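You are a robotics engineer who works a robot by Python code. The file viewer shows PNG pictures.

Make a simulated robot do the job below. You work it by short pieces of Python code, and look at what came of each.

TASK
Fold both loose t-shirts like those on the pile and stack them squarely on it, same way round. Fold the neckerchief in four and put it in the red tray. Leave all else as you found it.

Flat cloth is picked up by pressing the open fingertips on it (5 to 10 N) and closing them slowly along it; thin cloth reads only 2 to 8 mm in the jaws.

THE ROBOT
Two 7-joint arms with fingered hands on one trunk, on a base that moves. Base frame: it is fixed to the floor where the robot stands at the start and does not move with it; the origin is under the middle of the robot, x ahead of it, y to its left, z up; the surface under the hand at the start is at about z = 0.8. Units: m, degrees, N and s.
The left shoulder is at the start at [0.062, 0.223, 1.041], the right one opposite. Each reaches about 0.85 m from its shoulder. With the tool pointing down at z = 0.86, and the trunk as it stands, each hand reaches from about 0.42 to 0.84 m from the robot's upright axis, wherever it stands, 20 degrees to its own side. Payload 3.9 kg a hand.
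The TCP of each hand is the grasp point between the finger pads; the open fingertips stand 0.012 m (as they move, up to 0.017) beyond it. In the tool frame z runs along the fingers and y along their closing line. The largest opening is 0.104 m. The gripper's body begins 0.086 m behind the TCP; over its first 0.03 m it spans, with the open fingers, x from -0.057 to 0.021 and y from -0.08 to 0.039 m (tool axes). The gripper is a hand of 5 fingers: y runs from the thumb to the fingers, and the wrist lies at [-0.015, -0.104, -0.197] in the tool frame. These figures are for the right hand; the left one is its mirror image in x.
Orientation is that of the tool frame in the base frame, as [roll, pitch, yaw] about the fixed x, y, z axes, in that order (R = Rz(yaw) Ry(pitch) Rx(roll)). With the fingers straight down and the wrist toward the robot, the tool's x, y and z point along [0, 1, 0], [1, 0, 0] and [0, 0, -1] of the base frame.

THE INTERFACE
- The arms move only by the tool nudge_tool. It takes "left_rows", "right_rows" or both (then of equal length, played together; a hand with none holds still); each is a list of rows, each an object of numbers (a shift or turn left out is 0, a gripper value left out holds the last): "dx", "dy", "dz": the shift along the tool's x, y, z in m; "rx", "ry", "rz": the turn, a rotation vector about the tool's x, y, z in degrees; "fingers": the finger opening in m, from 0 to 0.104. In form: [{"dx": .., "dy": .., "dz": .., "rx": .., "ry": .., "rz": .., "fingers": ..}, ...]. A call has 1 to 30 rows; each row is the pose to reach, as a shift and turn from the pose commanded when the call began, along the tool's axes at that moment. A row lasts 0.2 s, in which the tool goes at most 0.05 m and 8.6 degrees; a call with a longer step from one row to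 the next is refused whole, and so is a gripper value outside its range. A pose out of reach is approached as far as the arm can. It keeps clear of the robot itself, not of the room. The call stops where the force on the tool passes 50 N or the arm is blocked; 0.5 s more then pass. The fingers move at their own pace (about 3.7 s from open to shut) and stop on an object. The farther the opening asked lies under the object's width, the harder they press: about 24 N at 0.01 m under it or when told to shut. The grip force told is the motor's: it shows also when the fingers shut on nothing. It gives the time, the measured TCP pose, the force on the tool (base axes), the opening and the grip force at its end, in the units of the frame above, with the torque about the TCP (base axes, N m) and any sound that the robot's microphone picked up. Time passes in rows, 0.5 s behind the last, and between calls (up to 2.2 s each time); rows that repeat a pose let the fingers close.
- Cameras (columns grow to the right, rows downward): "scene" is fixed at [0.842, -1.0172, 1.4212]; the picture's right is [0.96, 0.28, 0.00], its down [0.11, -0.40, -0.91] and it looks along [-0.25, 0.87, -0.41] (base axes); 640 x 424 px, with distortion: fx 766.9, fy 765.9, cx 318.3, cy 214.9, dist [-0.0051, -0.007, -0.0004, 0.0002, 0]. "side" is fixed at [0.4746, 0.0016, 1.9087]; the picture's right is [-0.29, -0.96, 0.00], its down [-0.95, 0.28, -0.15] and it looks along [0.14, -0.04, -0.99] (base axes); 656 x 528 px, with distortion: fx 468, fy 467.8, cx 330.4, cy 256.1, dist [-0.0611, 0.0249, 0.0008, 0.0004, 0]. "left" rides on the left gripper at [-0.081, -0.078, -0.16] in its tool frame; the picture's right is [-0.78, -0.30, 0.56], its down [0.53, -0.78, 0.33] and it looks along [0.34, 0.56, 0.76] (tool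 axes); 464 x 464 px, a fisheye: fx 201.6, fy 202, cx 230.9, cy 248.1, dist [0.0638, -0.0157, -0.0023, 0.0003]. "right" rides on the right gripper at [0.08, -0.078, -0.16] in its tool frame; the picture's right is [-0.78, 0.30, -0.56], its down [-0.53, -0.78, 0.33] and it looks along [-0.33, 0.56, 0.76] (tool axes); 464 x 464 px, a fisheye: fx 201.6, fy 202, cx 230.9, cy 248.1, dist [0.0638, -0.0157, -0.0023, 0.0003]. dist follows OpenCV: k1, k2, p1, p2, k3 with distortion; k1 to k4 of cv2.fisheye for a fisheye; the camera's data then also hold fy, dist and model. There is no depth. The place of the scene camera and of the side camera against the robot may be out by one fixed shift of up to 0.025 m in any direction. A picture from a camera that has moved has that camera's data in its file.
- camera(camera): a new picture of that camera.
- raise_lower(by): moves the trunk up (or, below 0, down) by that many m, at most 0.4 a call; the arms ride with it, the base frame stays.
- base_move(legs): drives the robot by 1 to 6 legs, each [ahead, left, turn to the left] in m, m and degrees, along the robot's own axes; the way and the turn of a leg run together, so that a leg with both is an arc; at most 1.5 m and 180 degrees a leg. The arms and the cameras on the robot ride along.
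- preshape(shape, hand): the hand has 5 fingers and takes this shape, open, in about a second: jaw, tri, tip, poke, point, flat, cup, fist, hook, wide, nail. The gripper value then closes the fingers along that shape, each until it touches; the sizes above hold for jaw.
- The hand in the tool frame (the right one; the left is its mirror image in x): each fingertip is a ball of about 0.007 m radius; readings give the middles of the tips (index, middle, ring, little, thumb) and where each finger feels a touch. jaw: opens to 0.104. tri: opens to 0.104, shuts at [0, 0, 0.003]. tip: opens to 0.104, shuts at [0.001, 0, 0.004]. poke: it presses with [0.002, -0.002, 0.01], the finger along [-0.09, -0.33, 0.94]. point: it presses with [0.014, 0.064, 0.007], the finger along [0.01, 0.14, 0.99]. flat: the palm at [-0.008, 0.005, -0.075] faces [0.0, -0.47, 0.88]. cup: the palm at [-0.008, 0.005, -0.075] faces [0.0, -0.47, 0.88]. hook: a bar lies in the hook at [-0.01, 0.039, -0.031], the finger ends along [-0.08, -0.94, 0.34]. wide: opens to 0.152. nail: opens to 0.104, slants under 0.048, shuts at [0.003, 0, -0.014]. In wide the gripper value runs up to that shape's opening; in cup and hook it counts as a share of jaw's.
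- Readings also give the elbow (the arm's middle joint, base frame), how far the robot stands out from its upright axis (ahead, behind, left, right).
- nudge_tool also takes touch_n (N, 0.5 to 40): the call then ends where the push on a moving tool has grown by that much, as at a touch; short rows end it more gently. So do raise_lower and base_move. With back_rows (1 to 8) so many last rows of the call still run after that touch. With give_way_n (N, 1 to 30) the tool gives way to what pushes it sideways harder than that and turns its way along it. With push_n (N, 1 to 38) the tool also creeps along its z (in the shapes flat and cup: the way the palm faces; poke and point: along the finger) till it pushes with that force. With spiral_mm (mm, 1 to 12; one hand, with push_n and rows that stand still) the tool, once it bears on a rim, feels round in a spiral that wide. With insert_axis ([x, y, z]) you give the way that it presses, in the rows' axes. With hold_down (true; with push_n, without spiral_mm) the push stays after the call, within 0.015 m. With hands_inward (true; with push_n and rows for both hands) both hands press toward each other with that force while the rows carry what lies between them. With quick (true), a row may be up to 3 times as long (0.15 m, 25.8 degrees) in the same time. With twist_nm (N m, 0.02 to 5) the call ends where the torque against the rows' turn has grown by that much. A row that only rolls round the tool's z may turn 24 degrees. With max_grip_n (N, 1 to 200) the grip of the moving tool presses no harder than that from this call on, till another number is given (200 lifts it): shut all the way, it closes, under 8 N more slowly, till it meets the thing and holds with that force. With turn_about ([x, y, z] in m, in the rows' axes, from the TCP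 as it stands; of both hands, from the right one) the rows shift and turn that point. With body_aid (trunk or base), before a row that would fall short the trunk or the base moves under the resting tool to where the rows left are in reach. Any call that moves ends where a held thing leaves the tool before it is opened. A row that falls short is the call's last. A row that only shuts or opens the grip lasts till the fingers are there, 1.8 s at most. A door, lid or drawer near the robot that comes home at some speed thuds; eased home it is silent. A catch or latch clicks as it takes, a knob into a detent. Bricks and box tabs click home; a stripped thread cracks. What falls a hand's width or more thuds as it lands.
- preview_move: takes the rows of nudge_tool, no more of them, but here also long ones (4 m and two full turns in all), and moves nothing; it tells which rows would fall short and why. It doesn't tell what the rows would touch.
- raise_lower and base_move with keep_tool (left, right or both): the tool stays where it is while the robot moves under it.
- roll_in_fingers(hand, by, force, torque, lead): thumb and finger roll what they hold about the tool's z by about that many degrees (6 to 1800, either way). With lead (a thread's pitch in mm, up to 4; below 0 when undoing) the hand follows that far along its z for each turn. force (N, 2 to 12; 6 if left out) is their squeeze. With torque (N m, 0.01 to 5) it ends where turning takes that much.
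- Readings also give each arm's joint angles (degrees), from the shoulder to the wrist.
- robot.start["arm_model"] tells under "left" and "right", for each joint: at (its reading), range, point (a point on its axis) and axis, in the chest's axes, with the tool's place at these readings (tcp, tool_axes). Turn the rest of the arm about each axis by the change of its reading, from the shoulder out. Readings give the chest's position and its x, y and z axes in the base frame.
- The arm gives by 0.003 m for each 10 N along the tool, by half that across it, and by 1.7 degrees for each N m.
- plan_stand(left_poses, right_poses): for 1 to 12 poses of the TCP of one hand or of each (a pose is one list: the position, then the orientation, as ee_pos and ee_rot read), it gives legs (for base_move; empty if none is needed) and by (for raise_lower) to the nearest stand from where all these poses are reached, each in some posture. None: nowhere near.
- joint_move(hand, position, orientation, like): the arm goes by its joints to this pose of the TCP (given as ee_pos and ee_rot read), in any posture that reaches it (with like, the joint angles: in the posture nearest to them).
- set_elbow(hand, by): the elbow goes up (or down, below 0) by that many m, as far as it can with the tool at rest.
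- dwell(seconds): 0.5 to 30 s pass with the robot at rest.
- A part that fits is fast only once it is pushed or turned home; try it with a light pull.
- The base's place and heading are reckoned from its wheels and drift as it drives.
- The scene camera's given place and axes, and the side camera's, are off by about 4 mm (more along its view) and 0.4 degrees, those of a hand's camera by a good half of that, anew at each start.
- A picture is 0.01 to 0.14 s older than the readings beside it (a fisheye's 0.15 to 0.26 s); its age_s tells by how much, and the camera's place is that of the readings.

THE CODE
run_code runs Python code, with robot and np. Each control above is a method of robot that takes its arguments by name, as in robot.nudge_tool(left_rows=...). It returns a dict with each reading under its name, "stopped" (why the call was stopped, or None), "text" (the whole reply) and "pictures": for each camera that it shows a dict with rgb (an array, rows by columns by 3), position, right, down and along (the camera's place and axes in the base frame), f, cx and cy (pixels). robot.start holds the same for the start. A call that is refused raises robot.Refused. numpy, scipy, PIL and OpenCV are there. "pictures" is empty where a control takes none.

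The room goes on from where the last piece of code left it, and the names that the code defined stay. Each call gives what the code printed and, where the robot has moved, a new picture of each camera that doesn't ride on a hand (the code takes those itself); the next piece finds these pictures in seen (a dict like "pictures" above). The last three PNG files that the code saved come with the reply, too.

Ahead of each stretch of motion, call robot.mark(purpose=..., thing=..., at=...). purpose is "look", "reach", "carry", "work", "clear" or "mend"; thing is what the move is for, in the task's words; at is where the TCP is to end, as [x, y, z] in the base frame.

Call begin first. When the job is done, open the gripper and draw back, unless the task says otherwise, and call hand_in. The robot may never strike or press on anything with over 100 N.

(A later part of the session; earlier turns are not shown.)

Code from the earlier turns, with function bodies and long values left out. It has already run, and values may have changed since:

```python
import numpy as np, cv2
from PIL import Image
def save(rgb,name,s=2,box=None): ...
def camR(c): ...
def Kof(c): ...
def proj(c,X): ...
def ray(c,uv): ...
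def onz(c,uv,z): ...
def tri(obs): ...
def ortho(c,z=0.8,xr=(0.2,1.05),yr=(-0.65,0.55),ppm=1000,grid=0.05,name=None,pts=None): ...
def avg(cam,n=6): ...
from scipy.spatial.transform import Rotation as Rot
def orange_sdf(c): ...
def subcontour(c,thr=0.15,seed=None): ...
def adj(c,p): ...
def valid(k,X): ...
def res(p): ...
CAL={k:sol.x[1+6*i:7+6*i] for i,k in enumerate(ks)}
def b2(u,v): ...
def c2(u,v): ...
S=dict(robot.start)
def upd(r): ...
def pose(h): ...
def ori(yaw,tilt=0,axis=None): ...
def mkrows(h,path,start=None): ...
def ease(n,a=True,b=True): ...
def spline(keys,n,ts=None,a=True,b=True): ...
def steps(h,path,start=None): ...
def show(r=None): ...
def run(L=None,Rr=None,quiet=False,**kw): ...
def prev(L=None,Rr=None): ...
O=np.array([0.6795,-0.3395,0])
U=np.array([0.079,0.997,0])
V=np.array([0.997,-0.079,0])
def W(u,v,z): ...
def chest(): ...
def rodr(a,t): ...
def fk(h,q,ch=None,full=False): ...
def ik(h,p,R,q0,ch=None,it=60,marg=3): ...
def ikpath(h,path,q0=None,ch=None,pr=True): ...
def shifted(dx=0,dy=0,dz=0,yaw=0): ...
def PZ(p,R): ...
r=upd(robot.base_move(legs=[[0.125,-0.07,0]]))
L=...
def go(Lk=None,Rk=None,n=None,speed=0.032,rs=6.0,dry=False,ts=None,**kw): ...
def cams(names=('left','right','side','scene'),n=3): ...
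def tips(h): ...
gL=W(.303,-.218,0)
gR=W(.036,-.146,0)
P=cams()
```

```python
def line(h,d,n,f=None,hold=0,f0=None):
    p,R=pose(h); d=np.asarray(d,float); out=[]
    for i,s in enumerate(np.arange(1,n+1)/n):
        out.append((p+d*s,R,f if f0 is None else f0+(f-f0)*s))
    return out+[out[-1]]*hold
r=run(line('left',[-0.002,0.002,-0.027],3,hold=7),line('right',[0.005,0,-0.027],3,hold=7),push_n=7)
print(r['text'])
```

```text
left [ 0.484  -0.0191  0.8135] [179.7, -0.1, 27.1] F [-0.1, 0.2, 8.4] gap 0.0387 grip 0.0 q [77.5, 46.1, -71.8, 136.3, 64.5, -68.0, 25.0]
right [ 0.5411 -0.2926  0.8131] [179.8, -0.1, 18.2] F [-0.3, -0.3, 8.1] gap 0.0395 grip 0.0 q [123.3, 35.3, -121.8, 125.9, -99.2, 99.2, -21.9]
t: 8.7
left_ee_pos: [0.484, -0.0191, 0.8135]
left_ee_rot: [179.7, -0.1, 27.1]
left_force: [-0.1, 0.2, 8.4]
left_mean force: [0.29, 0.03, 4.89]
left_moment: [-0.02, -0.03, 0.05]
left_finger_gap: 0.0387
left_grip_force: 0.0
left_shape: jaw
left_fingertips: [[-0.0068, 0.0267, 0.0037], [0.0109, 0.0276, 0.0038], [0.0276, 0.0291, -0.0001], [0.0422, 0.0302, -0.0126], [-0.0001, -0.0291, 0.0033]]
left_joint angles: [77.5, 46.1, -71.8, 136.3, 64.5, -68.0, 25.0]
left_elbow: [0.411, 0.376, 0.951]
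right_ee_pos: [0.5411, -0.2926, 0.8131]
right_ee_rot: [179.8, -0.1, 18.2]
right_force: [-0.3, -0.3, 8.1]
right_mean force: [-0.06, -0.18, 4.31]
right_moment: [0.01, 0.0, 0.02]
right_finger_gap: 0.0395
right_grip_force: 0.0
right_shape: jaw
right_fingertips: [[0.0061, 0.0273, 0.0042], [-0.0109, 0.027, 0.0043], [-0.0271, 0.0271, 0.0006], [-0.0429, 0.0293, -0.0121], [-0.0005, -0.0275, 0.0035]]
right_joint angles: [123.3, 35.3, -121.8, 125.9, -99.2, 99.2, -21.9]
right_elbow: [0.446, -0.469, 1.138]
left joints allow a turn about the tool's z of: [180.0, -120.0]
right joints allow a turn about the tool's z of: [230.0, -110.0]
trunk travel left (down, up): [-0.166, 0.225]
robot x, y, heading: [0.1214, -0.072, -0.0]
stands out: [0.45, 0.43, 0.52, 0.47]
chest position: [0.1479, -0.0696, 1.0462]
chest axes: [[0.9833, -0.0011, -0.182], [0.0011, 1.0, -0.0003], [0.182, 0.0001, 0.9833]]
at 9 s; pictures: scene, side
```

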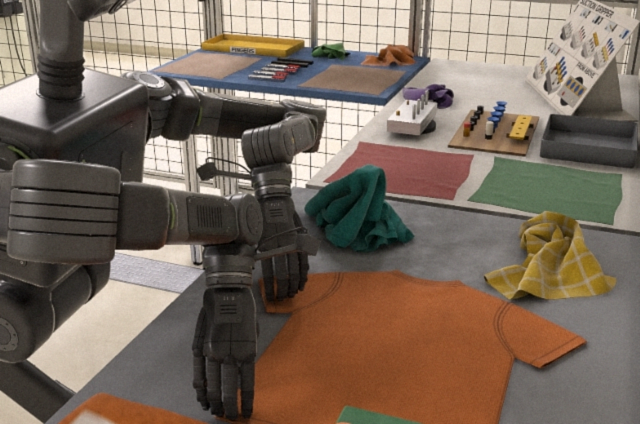

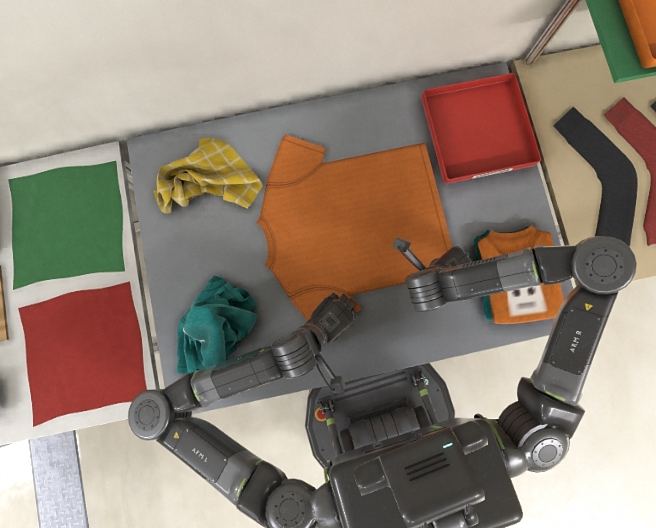

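```python
def closing(h,shift,n=8,hold=4):
    p,R=pose(h); g=S[h+'_finger_gap']; y=R.apply([0,1,0]); y[2]=0
    out=[(p+y*shift*s,R,max(0.0,g*(1-s)) if g*(1-s)>0.011 else 0.0) for s in np.arange(1,n+1)/n]
    return out+[out[-1]]*hold
robot.mark(purpose='reach',thing='orange t-shirt, near sleeve and hem corner',at=[0.484,-0.02,0.813])
r=run(closing('left',0.0),closing('right',-0.015),push_n=7)
print([l for l in r['text'].split('\n') if 'touch' in l or 'tips' in l])
def hands(name='c.png',n=2):
    global P
    P=cams(n=n)
    Image.fromarray(np.hstack([P['left']['rgb'],P['right']['rgb']])).resize((1856,928),Image.LANCZOS).save(name)
hands()
```

```text
left [ 0.4844 -0.0182  0.8134] [179.7, 0.0, 27.1] F [-0.2, 0.6, 7.3] gap 0.0065 grip 23.5 q [77.4, 46.3, -71.7, 136.3, 64.6, -67.9, 24.9]
right [ 0.5371 -0.2775  0.8124] [179.7, -0.1, 18.2] F [-0.1, -0.4, 7.7] gap 0.0031 grip 23.9 q [122.5, 32.7, -120.6, 125.9, -97.8, 99.8, -19.3]
['left_fingertips: [[-0.0085, 0.012, 0.0044], [0.0109, 0.0078, 0.0015], [0.0269, 0.0044, -0.0004], [0.0421, 0.007, -0.0121], [-0.0044, 0.0005, -0.0007]]', 'right_fingertips: [[0.0044, 0.0091, 0.0041], [-0.0106, 0.007, 0.0042], [-0.0274, 0.0031, 0.0013], [-0.0428, 0.0055, -0.0117], [0.0001, 0.0054, -0.0031]]']
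at 12 s; pictures: scene, side, c.png
```

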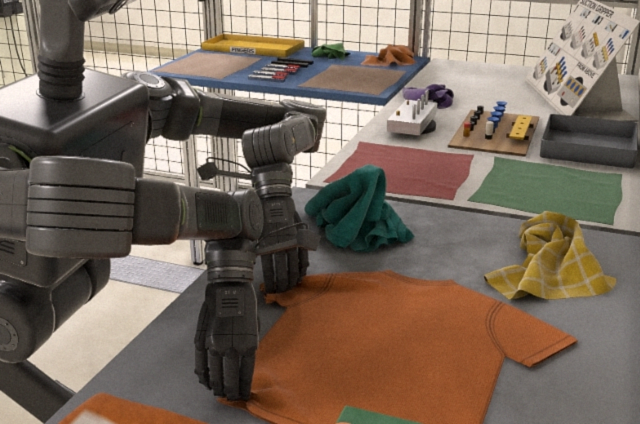

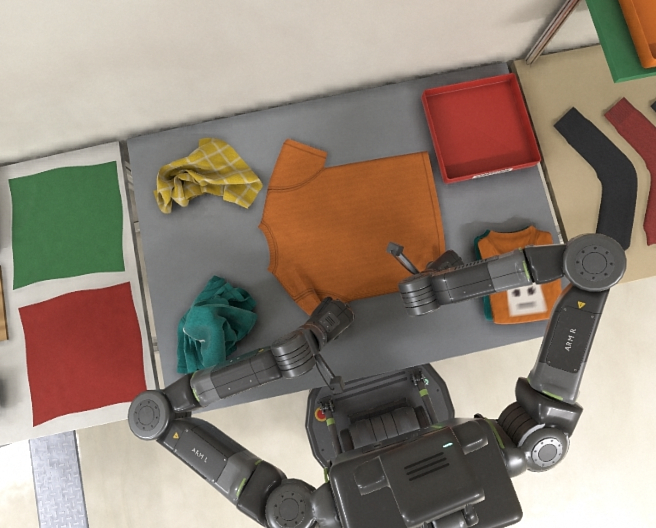

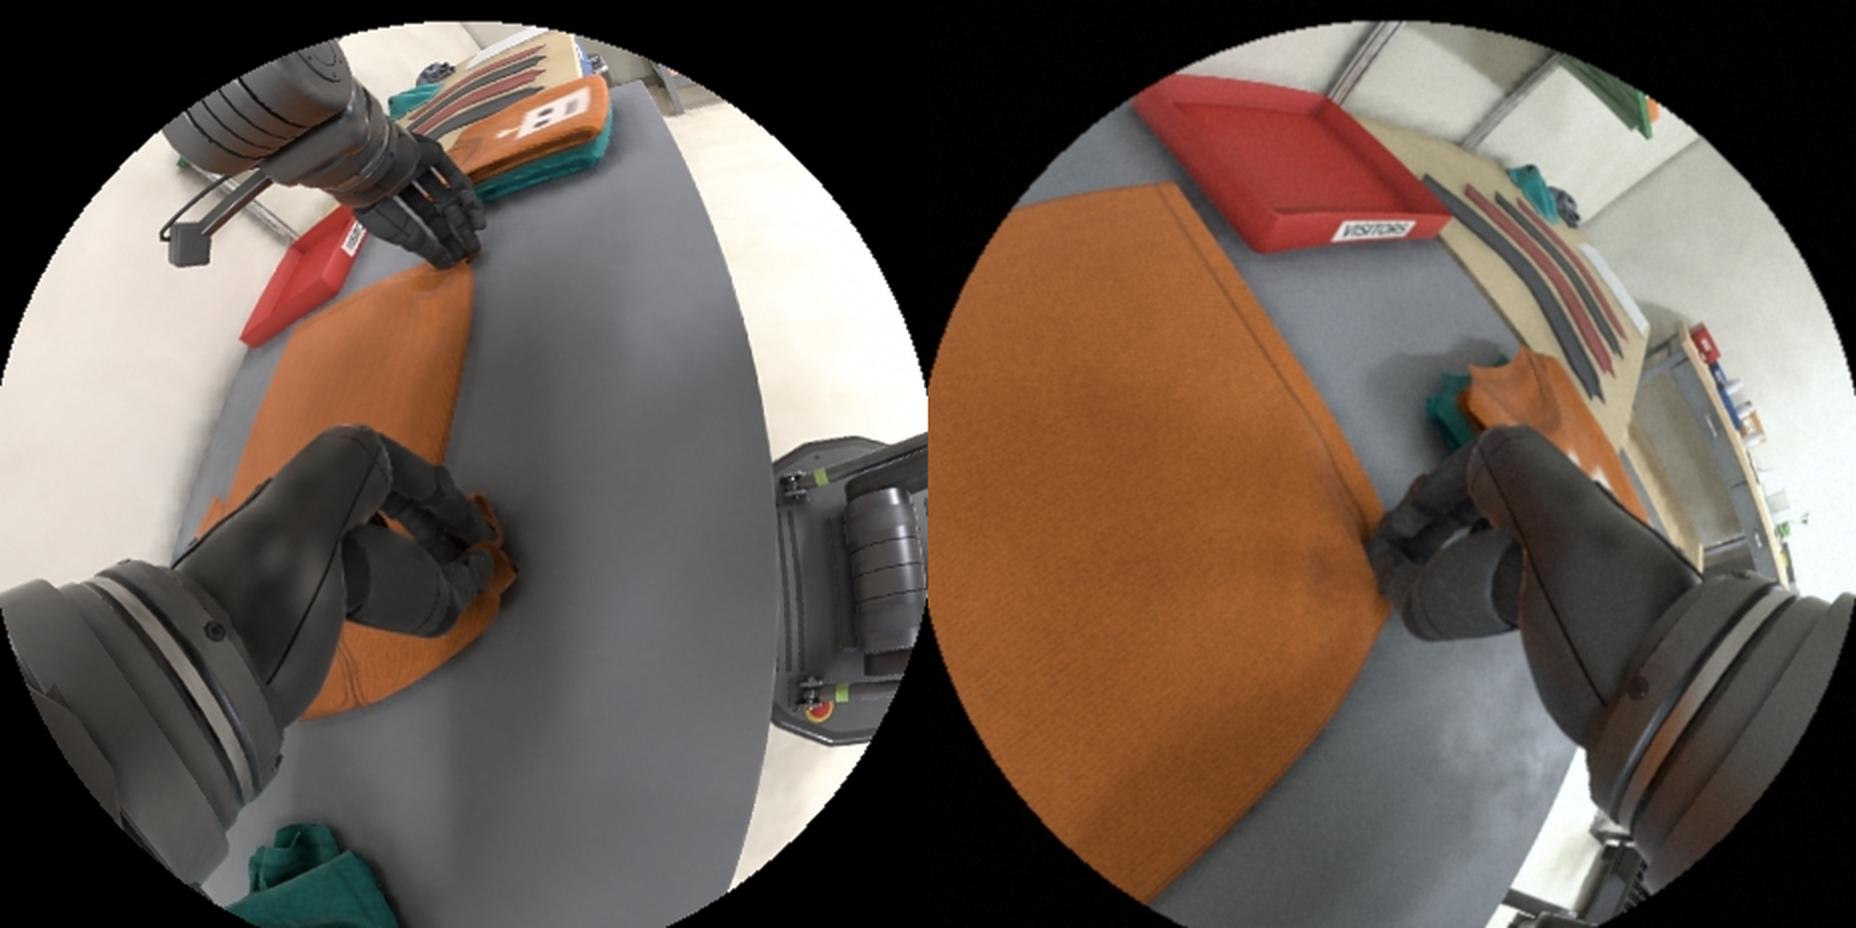

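```python
ortho(P['side'],z=0.804,xr=(0.40,1.0),yr=(-0.40,0.16),ppm=1800,grid=0.05,name='a.png',pts=[pose('left')[0],pose('right')[0]])
ortho(P['right'],z=0.804,xr=(0.40,1.0),yr=(-0.40,0.16),ppm=1800,grid=0.05,name='b.png',pts=[pose('left')[0],pose('right')[0]])
save(P['scene']['rgb'],'c.png',3,(150,220,640,424))
```

```text
at 12 s; pictures: a.png, b.png, c.png
```

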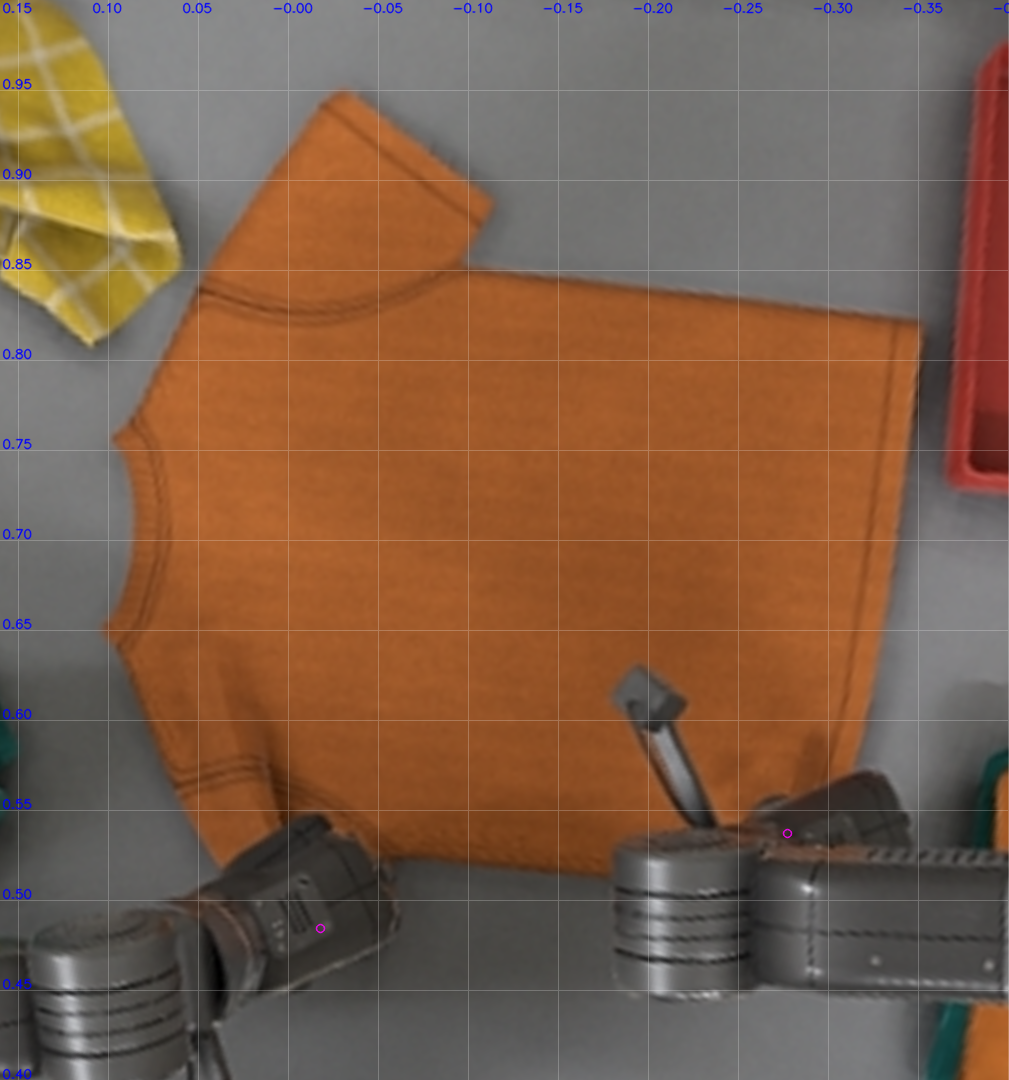

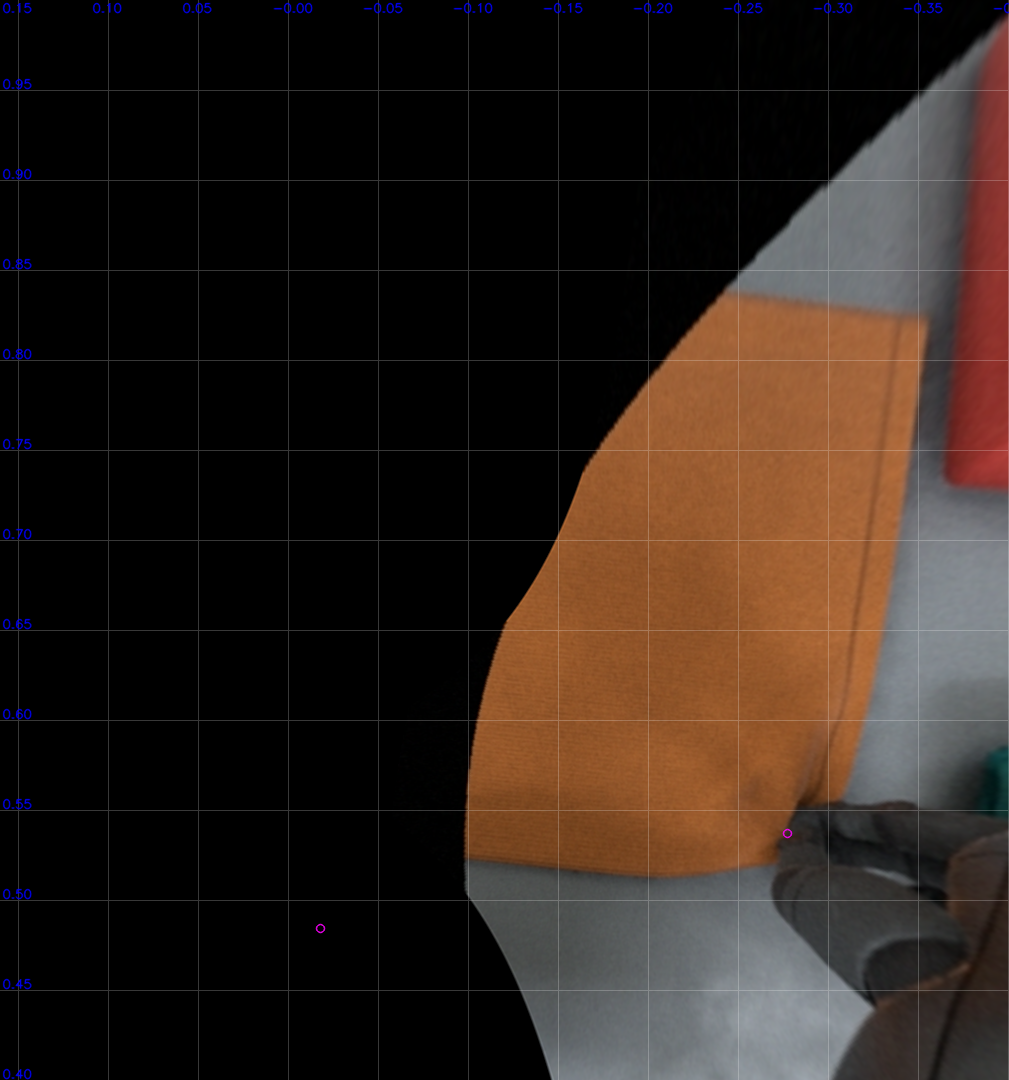

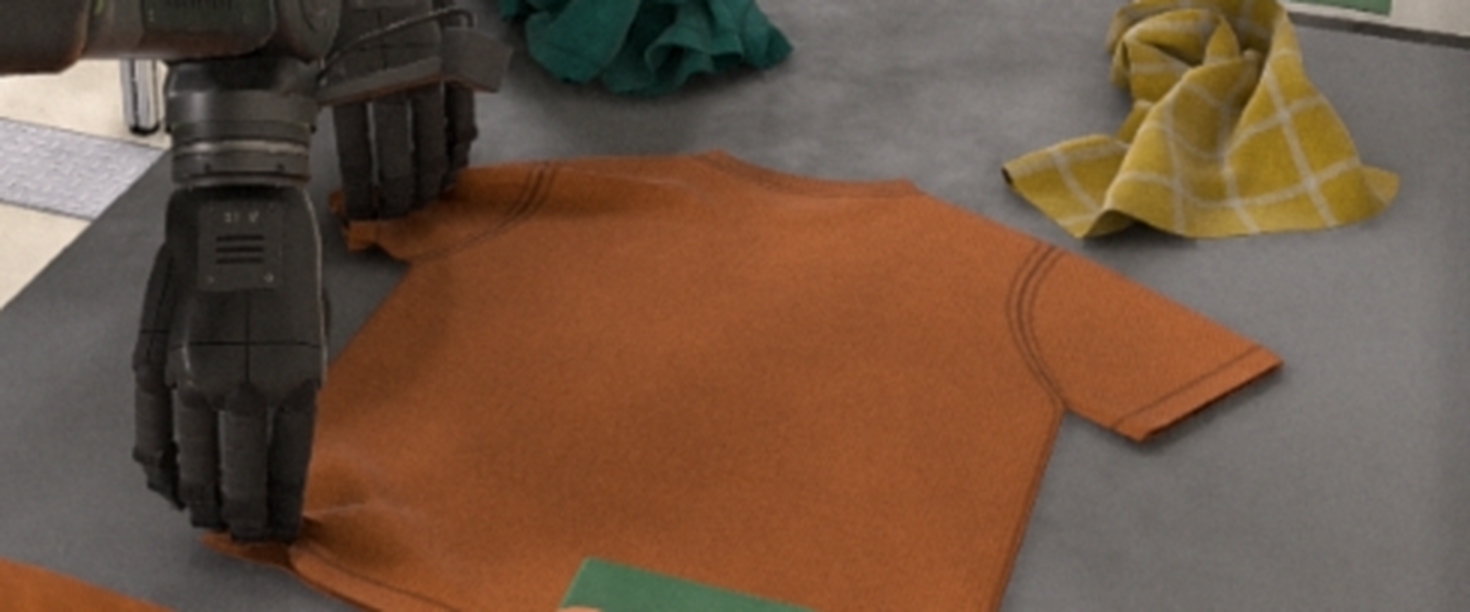

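```python
def setframe(o,c):
    global O,U,V
    O=np.r_[o,0.];U=np.r_[np.array(c)-np.array(o),0.];U/=np.linalg.norm(U);V=np.array([U[1],-U[0],0])
def uv(p): return np.array([(p-O)@U,(p-O)@V])
setframe((0.66,-0.338),(0.7035,0.0995))
def arc(h,end,hgt,tilt,axis,n=14,dyaw=0,f=None):
    p,R=pose(h); end=np.asarray(end,float); out=[]
    for s in ease(n):
        a=np.pi*s; k=(1-np.cos(a))/2; k=0.75*k+0.25*s
        q=p+(end-p)*k; q[2]+=hgt*np.sin(a)**0.9 if s<1 else 0
        out.append((q,Rot.from_rotvec(np.radians(tilt*s)*np.asarray(axis))*Rot.from_euler('z',dyaw*s,degrees=True)*R,f))
    return out
print(uv(pose('left')[0]),uv(pose('right')[0]))
L=arc('left',W(0.303,0.028,0.836),0.095,18,U,n=16);Rr=arc('right',W(0.046,-0.046,0.832),0.035,25,U,n=16)
print(steps('left',L),steps('right',Rr)); r=prev(L,Rr)
if 'every row' in r['text']:
    robot.mark(purpose='work',thing='orange t-shirt: fold the near side in',at=[float(x) for x in L[-1][0]])
    run(L,Rr); hands()
    ortho(P['side'],z=0.806,xr=(0.40,1.0),yr=(-0.40,0.16),ppm=1800,grid=0.05,name='a.png')
    save(P['scene']['rgb'],'b.png',3,(150,180,640,424))
```

```text
[ 0.3009 -0.2064] [ 0.048  -0.1283]
[np.float64(0.02596801187374556), np.float64(1.3730396045646016)] [np.float64(0.009839942162697337), np.float64(1.9069994507841628)]
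every row is in reach
left fingertips at the last pose, as now bent (base frame): [[0.716, -0.053, 0.827], [0.729, -0.041, 0.826], [0.741, -0.031, 0.825], [0.759, -0.027, 0.832], [0.715, -0.042, 0.834]]
right fingertips at the last pose, as now bent (base frame): [[0.62, -0.298, 0.823], [0.609, -0.297, 0.831], [0.595, -0.3, 0.838], [0.587, -0.308, 0.856], [0.62, -0.293, 0.831]]
STOPPED stopped in row 5 (right hand): the held thing left the tool; the commanded pose is now the measured one
left [ 0.5169 -0.0216  0.8764] [-177.9, 3.2, 27.1] F [0.1, 0.3, -0.2] gap 0.001 grip 24.4 q [86.3, 42.3, -65.9, 126.8, 81.2, -73.8, 20.4]
right [ 0.5484 -0.2797  0.8359] [-177.6, 4.8, 18.3] F [-0.1, -0.1, -0.3] gap 0.0 grip 2.9 q [124.7, 34.1, -118.0, 120.5, -91.6, 101.1, -29.2]
at 14 s; pictures: scene, side, c.png, a.png, b.png
```

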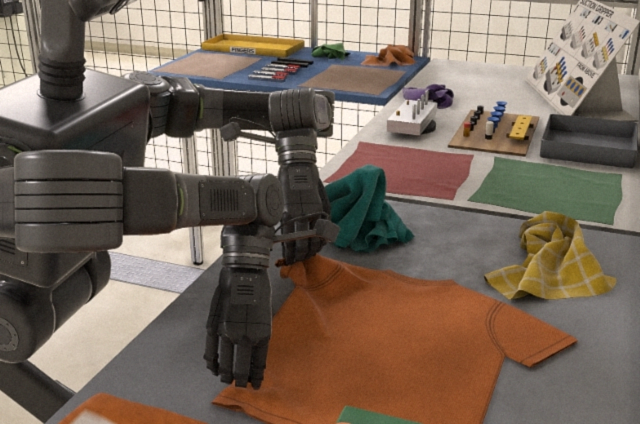

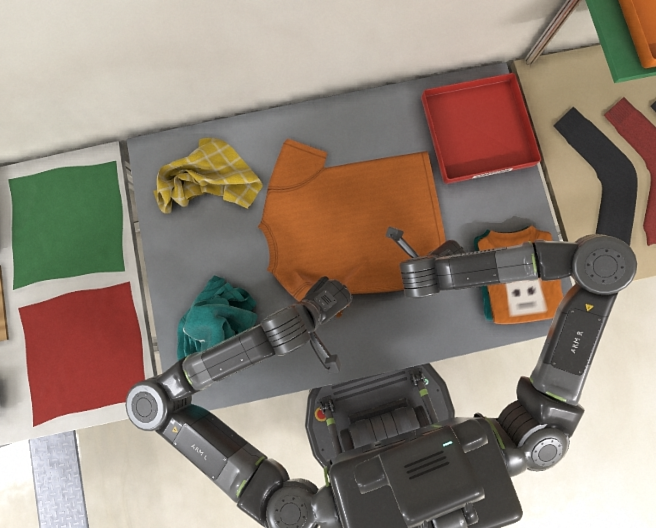

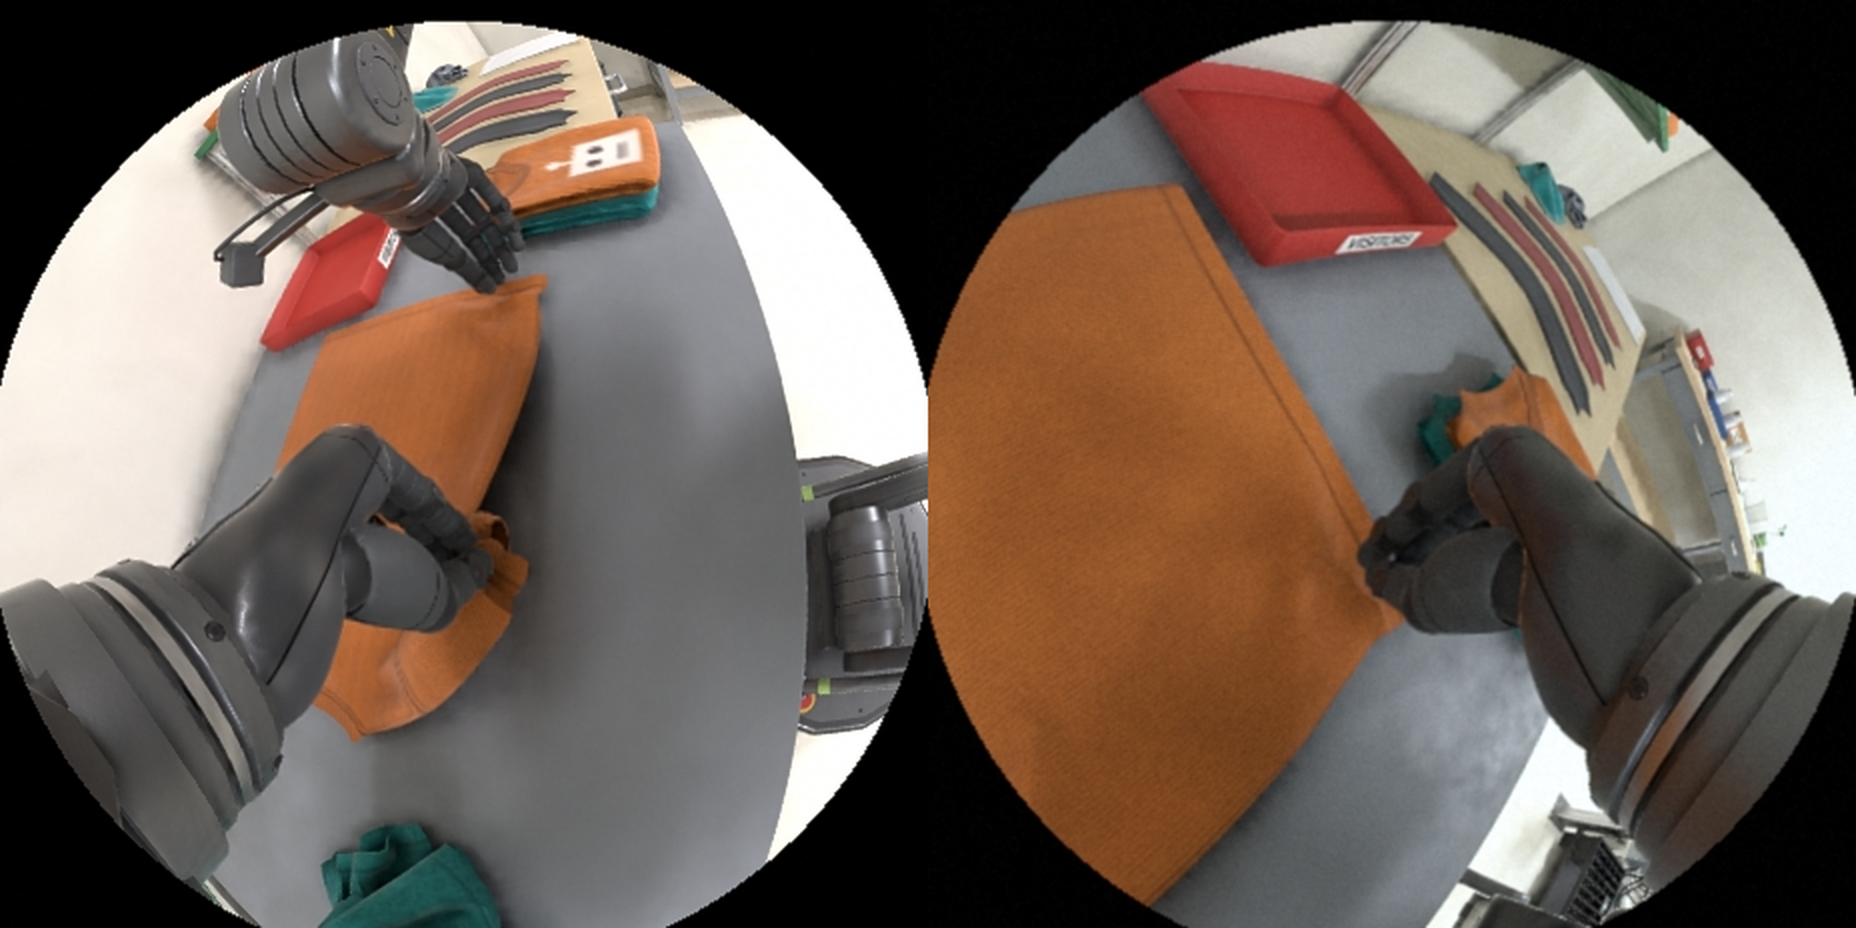

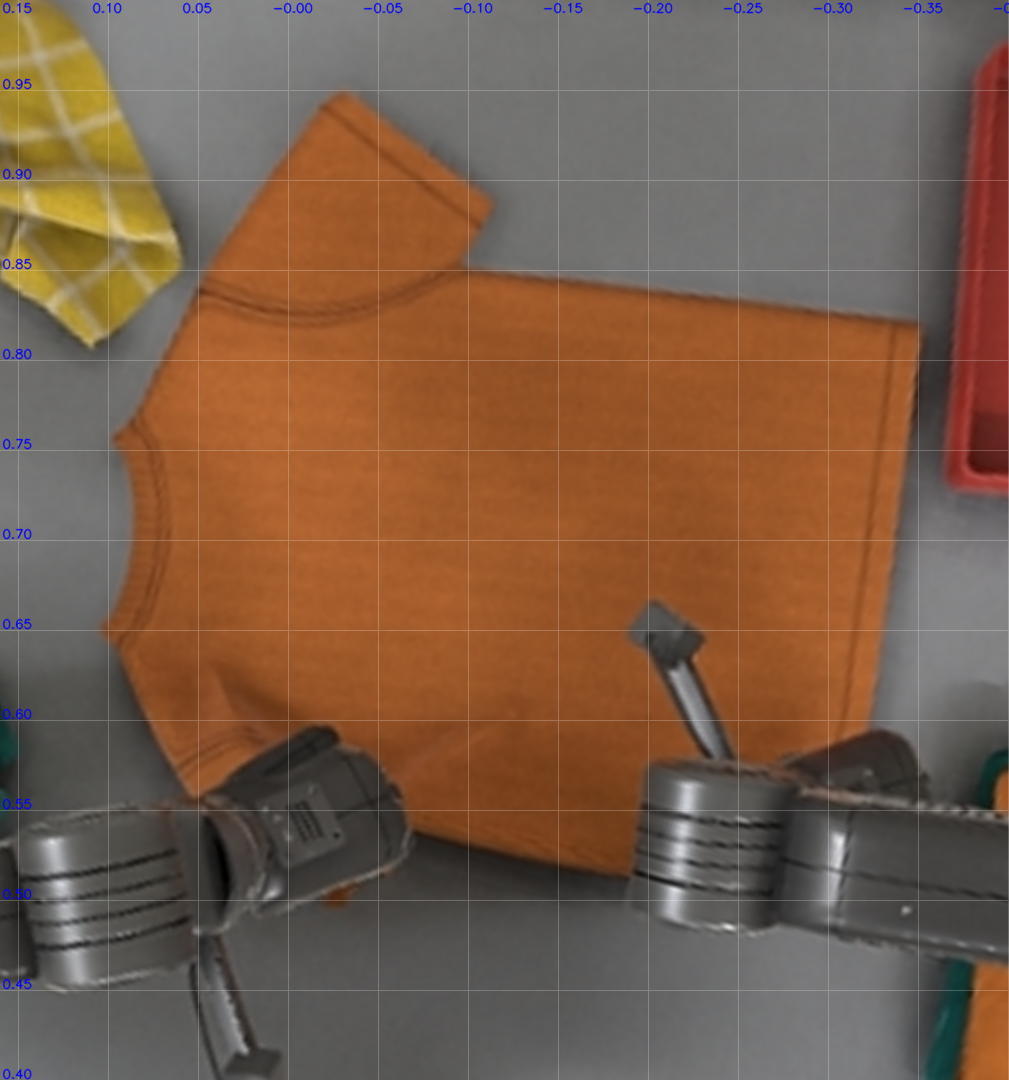

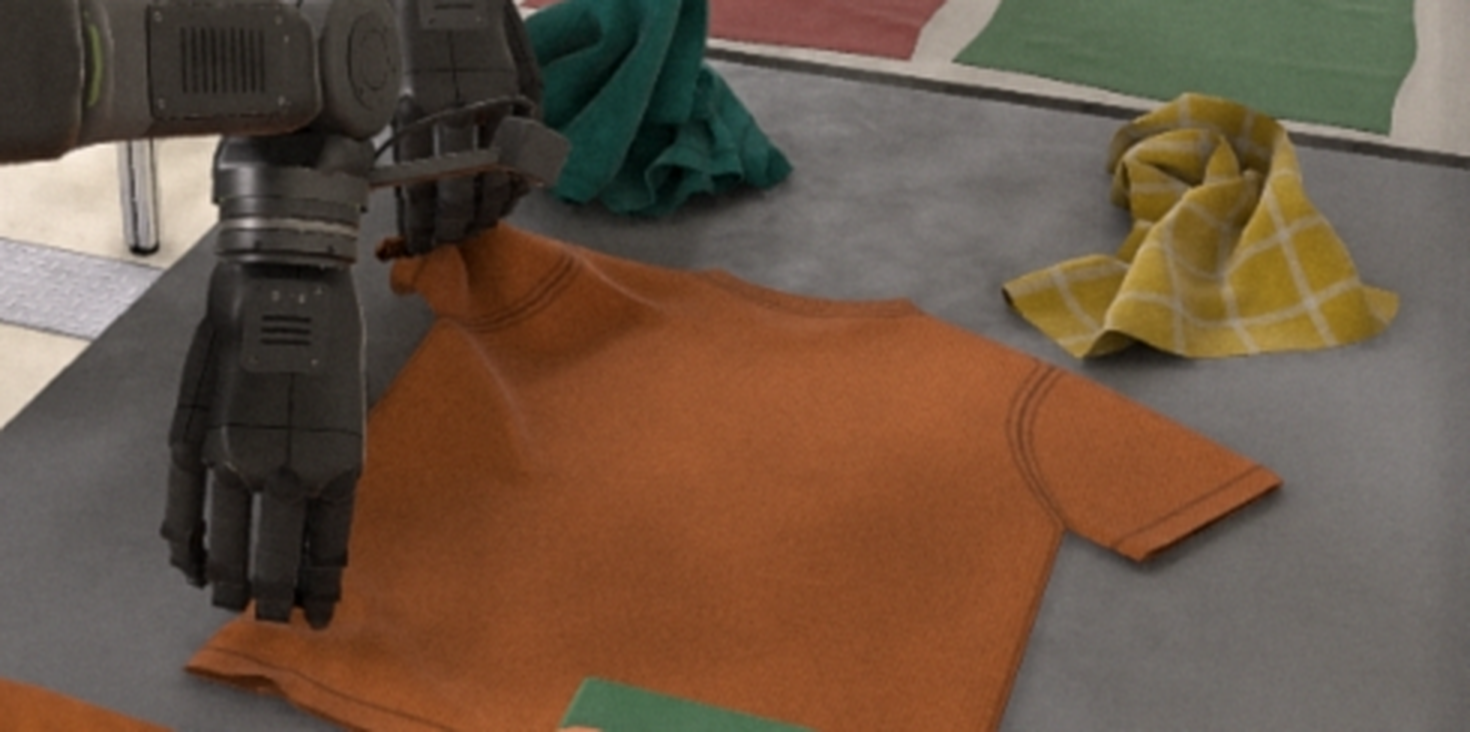

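```python
r=robot.camera(camera='right'); print(r['text'])
ortho(P['right'],z=0.804,xr=(0.46,0.68),yr=(-0.40,-0.16),ppm=3500,grid=0.02,name='a.png',pts=tips('right'))
ortho(P['left'],z=0.804,xr=(0.46,0.68),yr=(-0.40,-0.16),ppm=3500,grid=0.02,name='b.png',pts=tips('right'))
save(P['left']['rgb'],'c.png',7,(170,200,310,370))
print(S['left_fingertips'],S['right_fingertips'])
```

```text
taken
[[-0.0012, 0.0114, 0.0052], [0.0114, 0.0054, 0.0024], [0.0271, 0.0017, 0.0011], [0.0424, 0.004, -0.0119], [-0.0036, 0.001, -0.0001]] [[0.0079, 0.0068, 0.0047], [-0.0109, 0.0038, 0.0037], [-0.0274, 0.0031, 0.0013], [-0.0428, 0.0055, -0.0117], [0.0003, -0.0003, 0.0018]]
at 16 s; pictures: a.png, b.png, c.png
```

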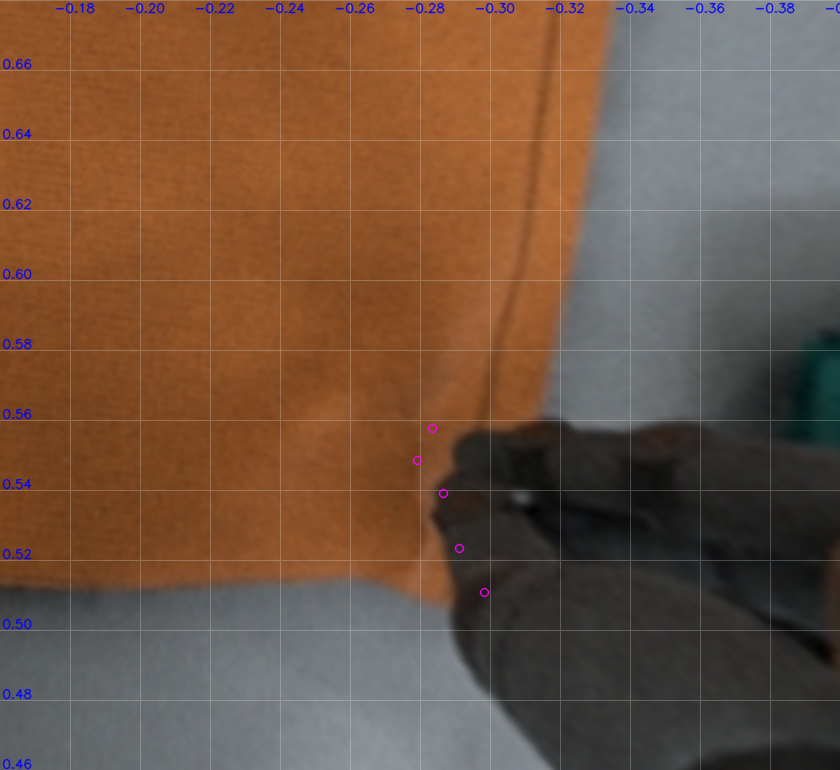

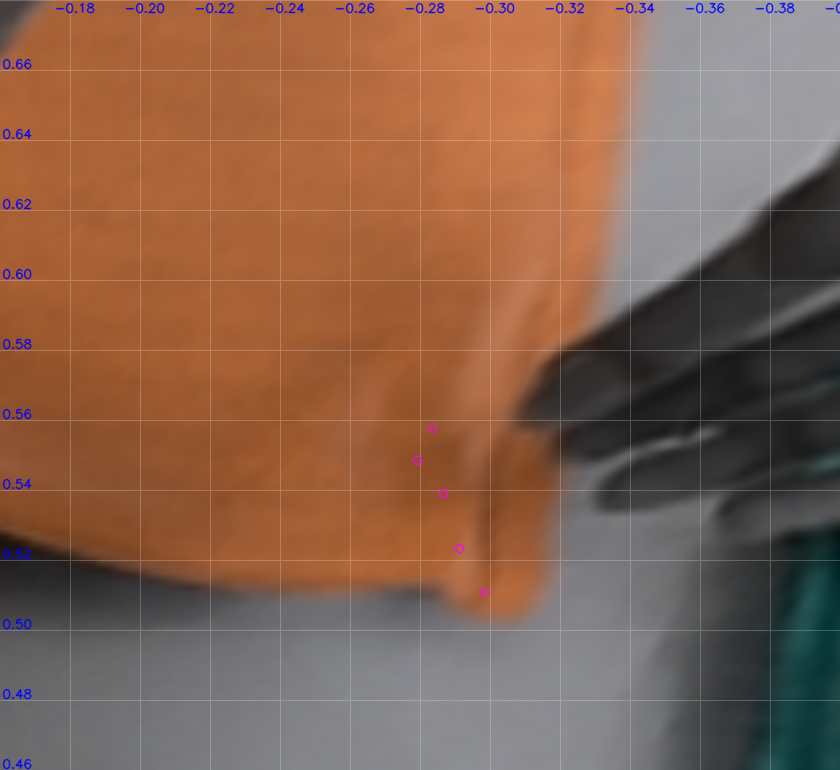

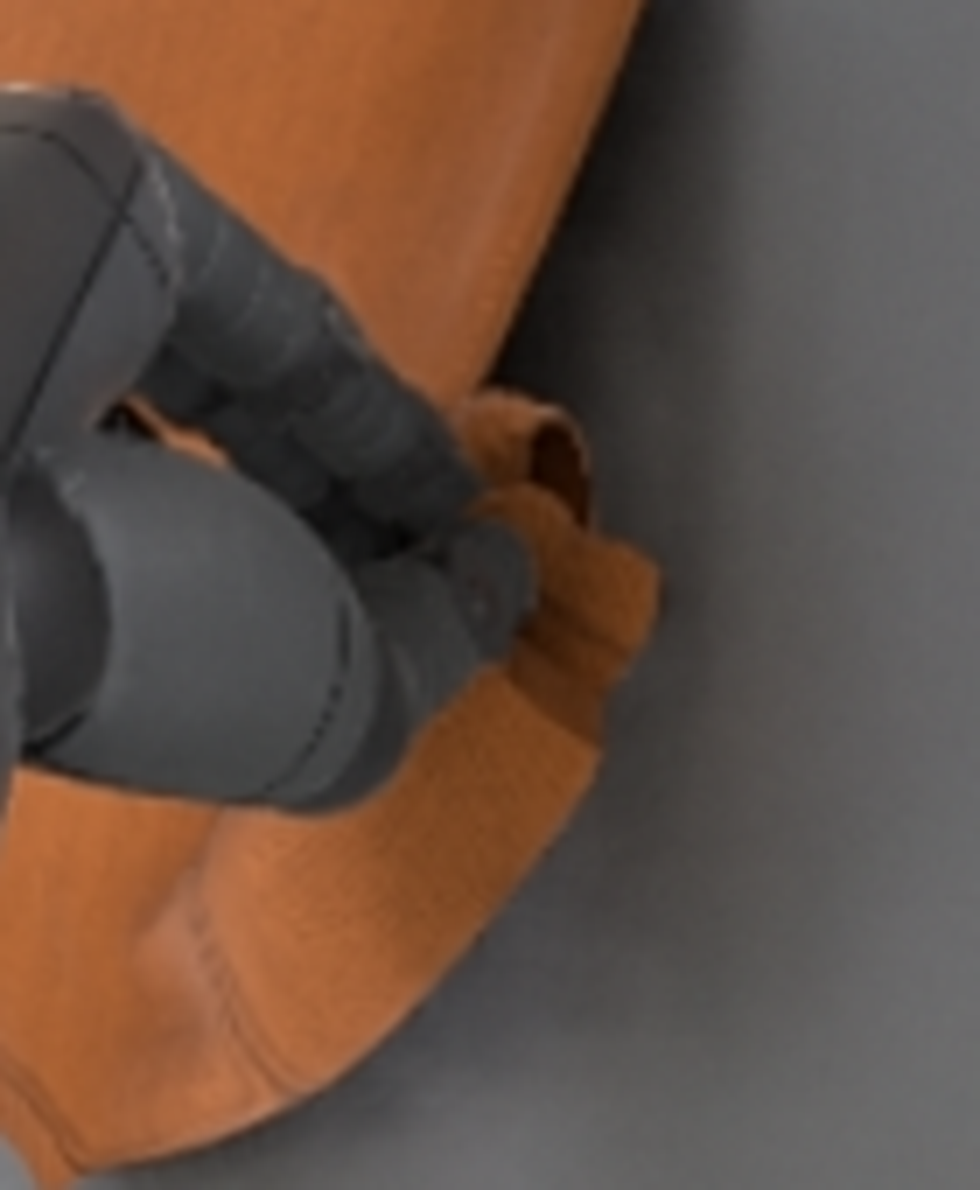

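```python
robot.mark(purpose='mend',thing='orange t-shirt: pinch the hem corner again',at=[0.532,-0.266,0.813])
p,R=pose('right')
keys=[(np.array([0.536,-0.270,0.838]),ori(-84),0.06),(np.array([0.532,-0.266,0.824]),ori(-88),0.06)]
path=spline([(p,R,None)]+keys,9,ts=[0,2,3])
r=prev(None,path)
if 'every row' in r['text']:
    run(None,path)
    r=run(None,line('right',[0,0,-0.009],2,hold=4),push_n=8)
    print([l for l in r['text'].split('\n') if 'touch' in l or 'tips' in l])
    hands()
    ortho(P['right'],z=0.804,xr=(0.46,0.68),yr=(-0.40,-0.16),ppm=3500,grid=0.02,name='a.png',pts=tips('right'))
```

```text
every row is in reach
right fingertips at the last pose, as now bent (base frame): [[0.539, -0.269, 0.82], [0.521, -0.268, 0.82], [0.505, -0.271, 0.823], [0.489, -0.273, 0.836], [0.531, -0.261, 0.823]]
left [ 0.517  -0.0218  0.8764] [-178.0, 3.2, 27.1] F [-0.1, -0.1, -0.3] gap 0.0005 grip 24.5 q [86.3, 42.2, -65.8, 126.9, 81.1, -73.9, 20.5]
right [ 0.5322 -0.2661  0.8239] [179.8, -0.1, 1.8] F [-0.2, 0.2, 0.1] gap 0.0614 grip 0.0 q [124.6, 27.9, -120.4, 119.9, -84.6, 100.9, -7.3]
left [ 0.5168 -0.0215  0.8762] [-178.0, 3.3, 27.1] F [0.1, -0.2, -0.2] gap 0.0005 grip 23.9 q [86.3, 42.2, -65.9, 126.7, 81.2, -73.8, 20.4]
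right [ 0.5327 -0.2657  0.8131] [179.7, -0.1, 1.9] F [-1.2, -0.2, 8.6] gap 0.0611 grip 0.0 q [123.0, 27.5, -121.0, 119.5, -86.0, 100.3, -6.7]
['left_fingertips: [[-0.0012, 0.0114, 0.0052], [0.0114, 0.0054, 0.0024], [0.0271, 0.0022, -0.0002], [0.0424, 0.004, -0.0119], [-0.0036, 0.001, -0.0001]]', 'right_fingertips: [[0.0053, 0.0362, 0.0036], [-0.0105, 0.0371, 0.0032], [-0.0277, 0.0368, -0.001], [-0.0426, 0.0403, -0.0129], [-0.0013, -0.0381, 0.003]]']
at 21 s; pictures: scene, side, c.png, a.png
```

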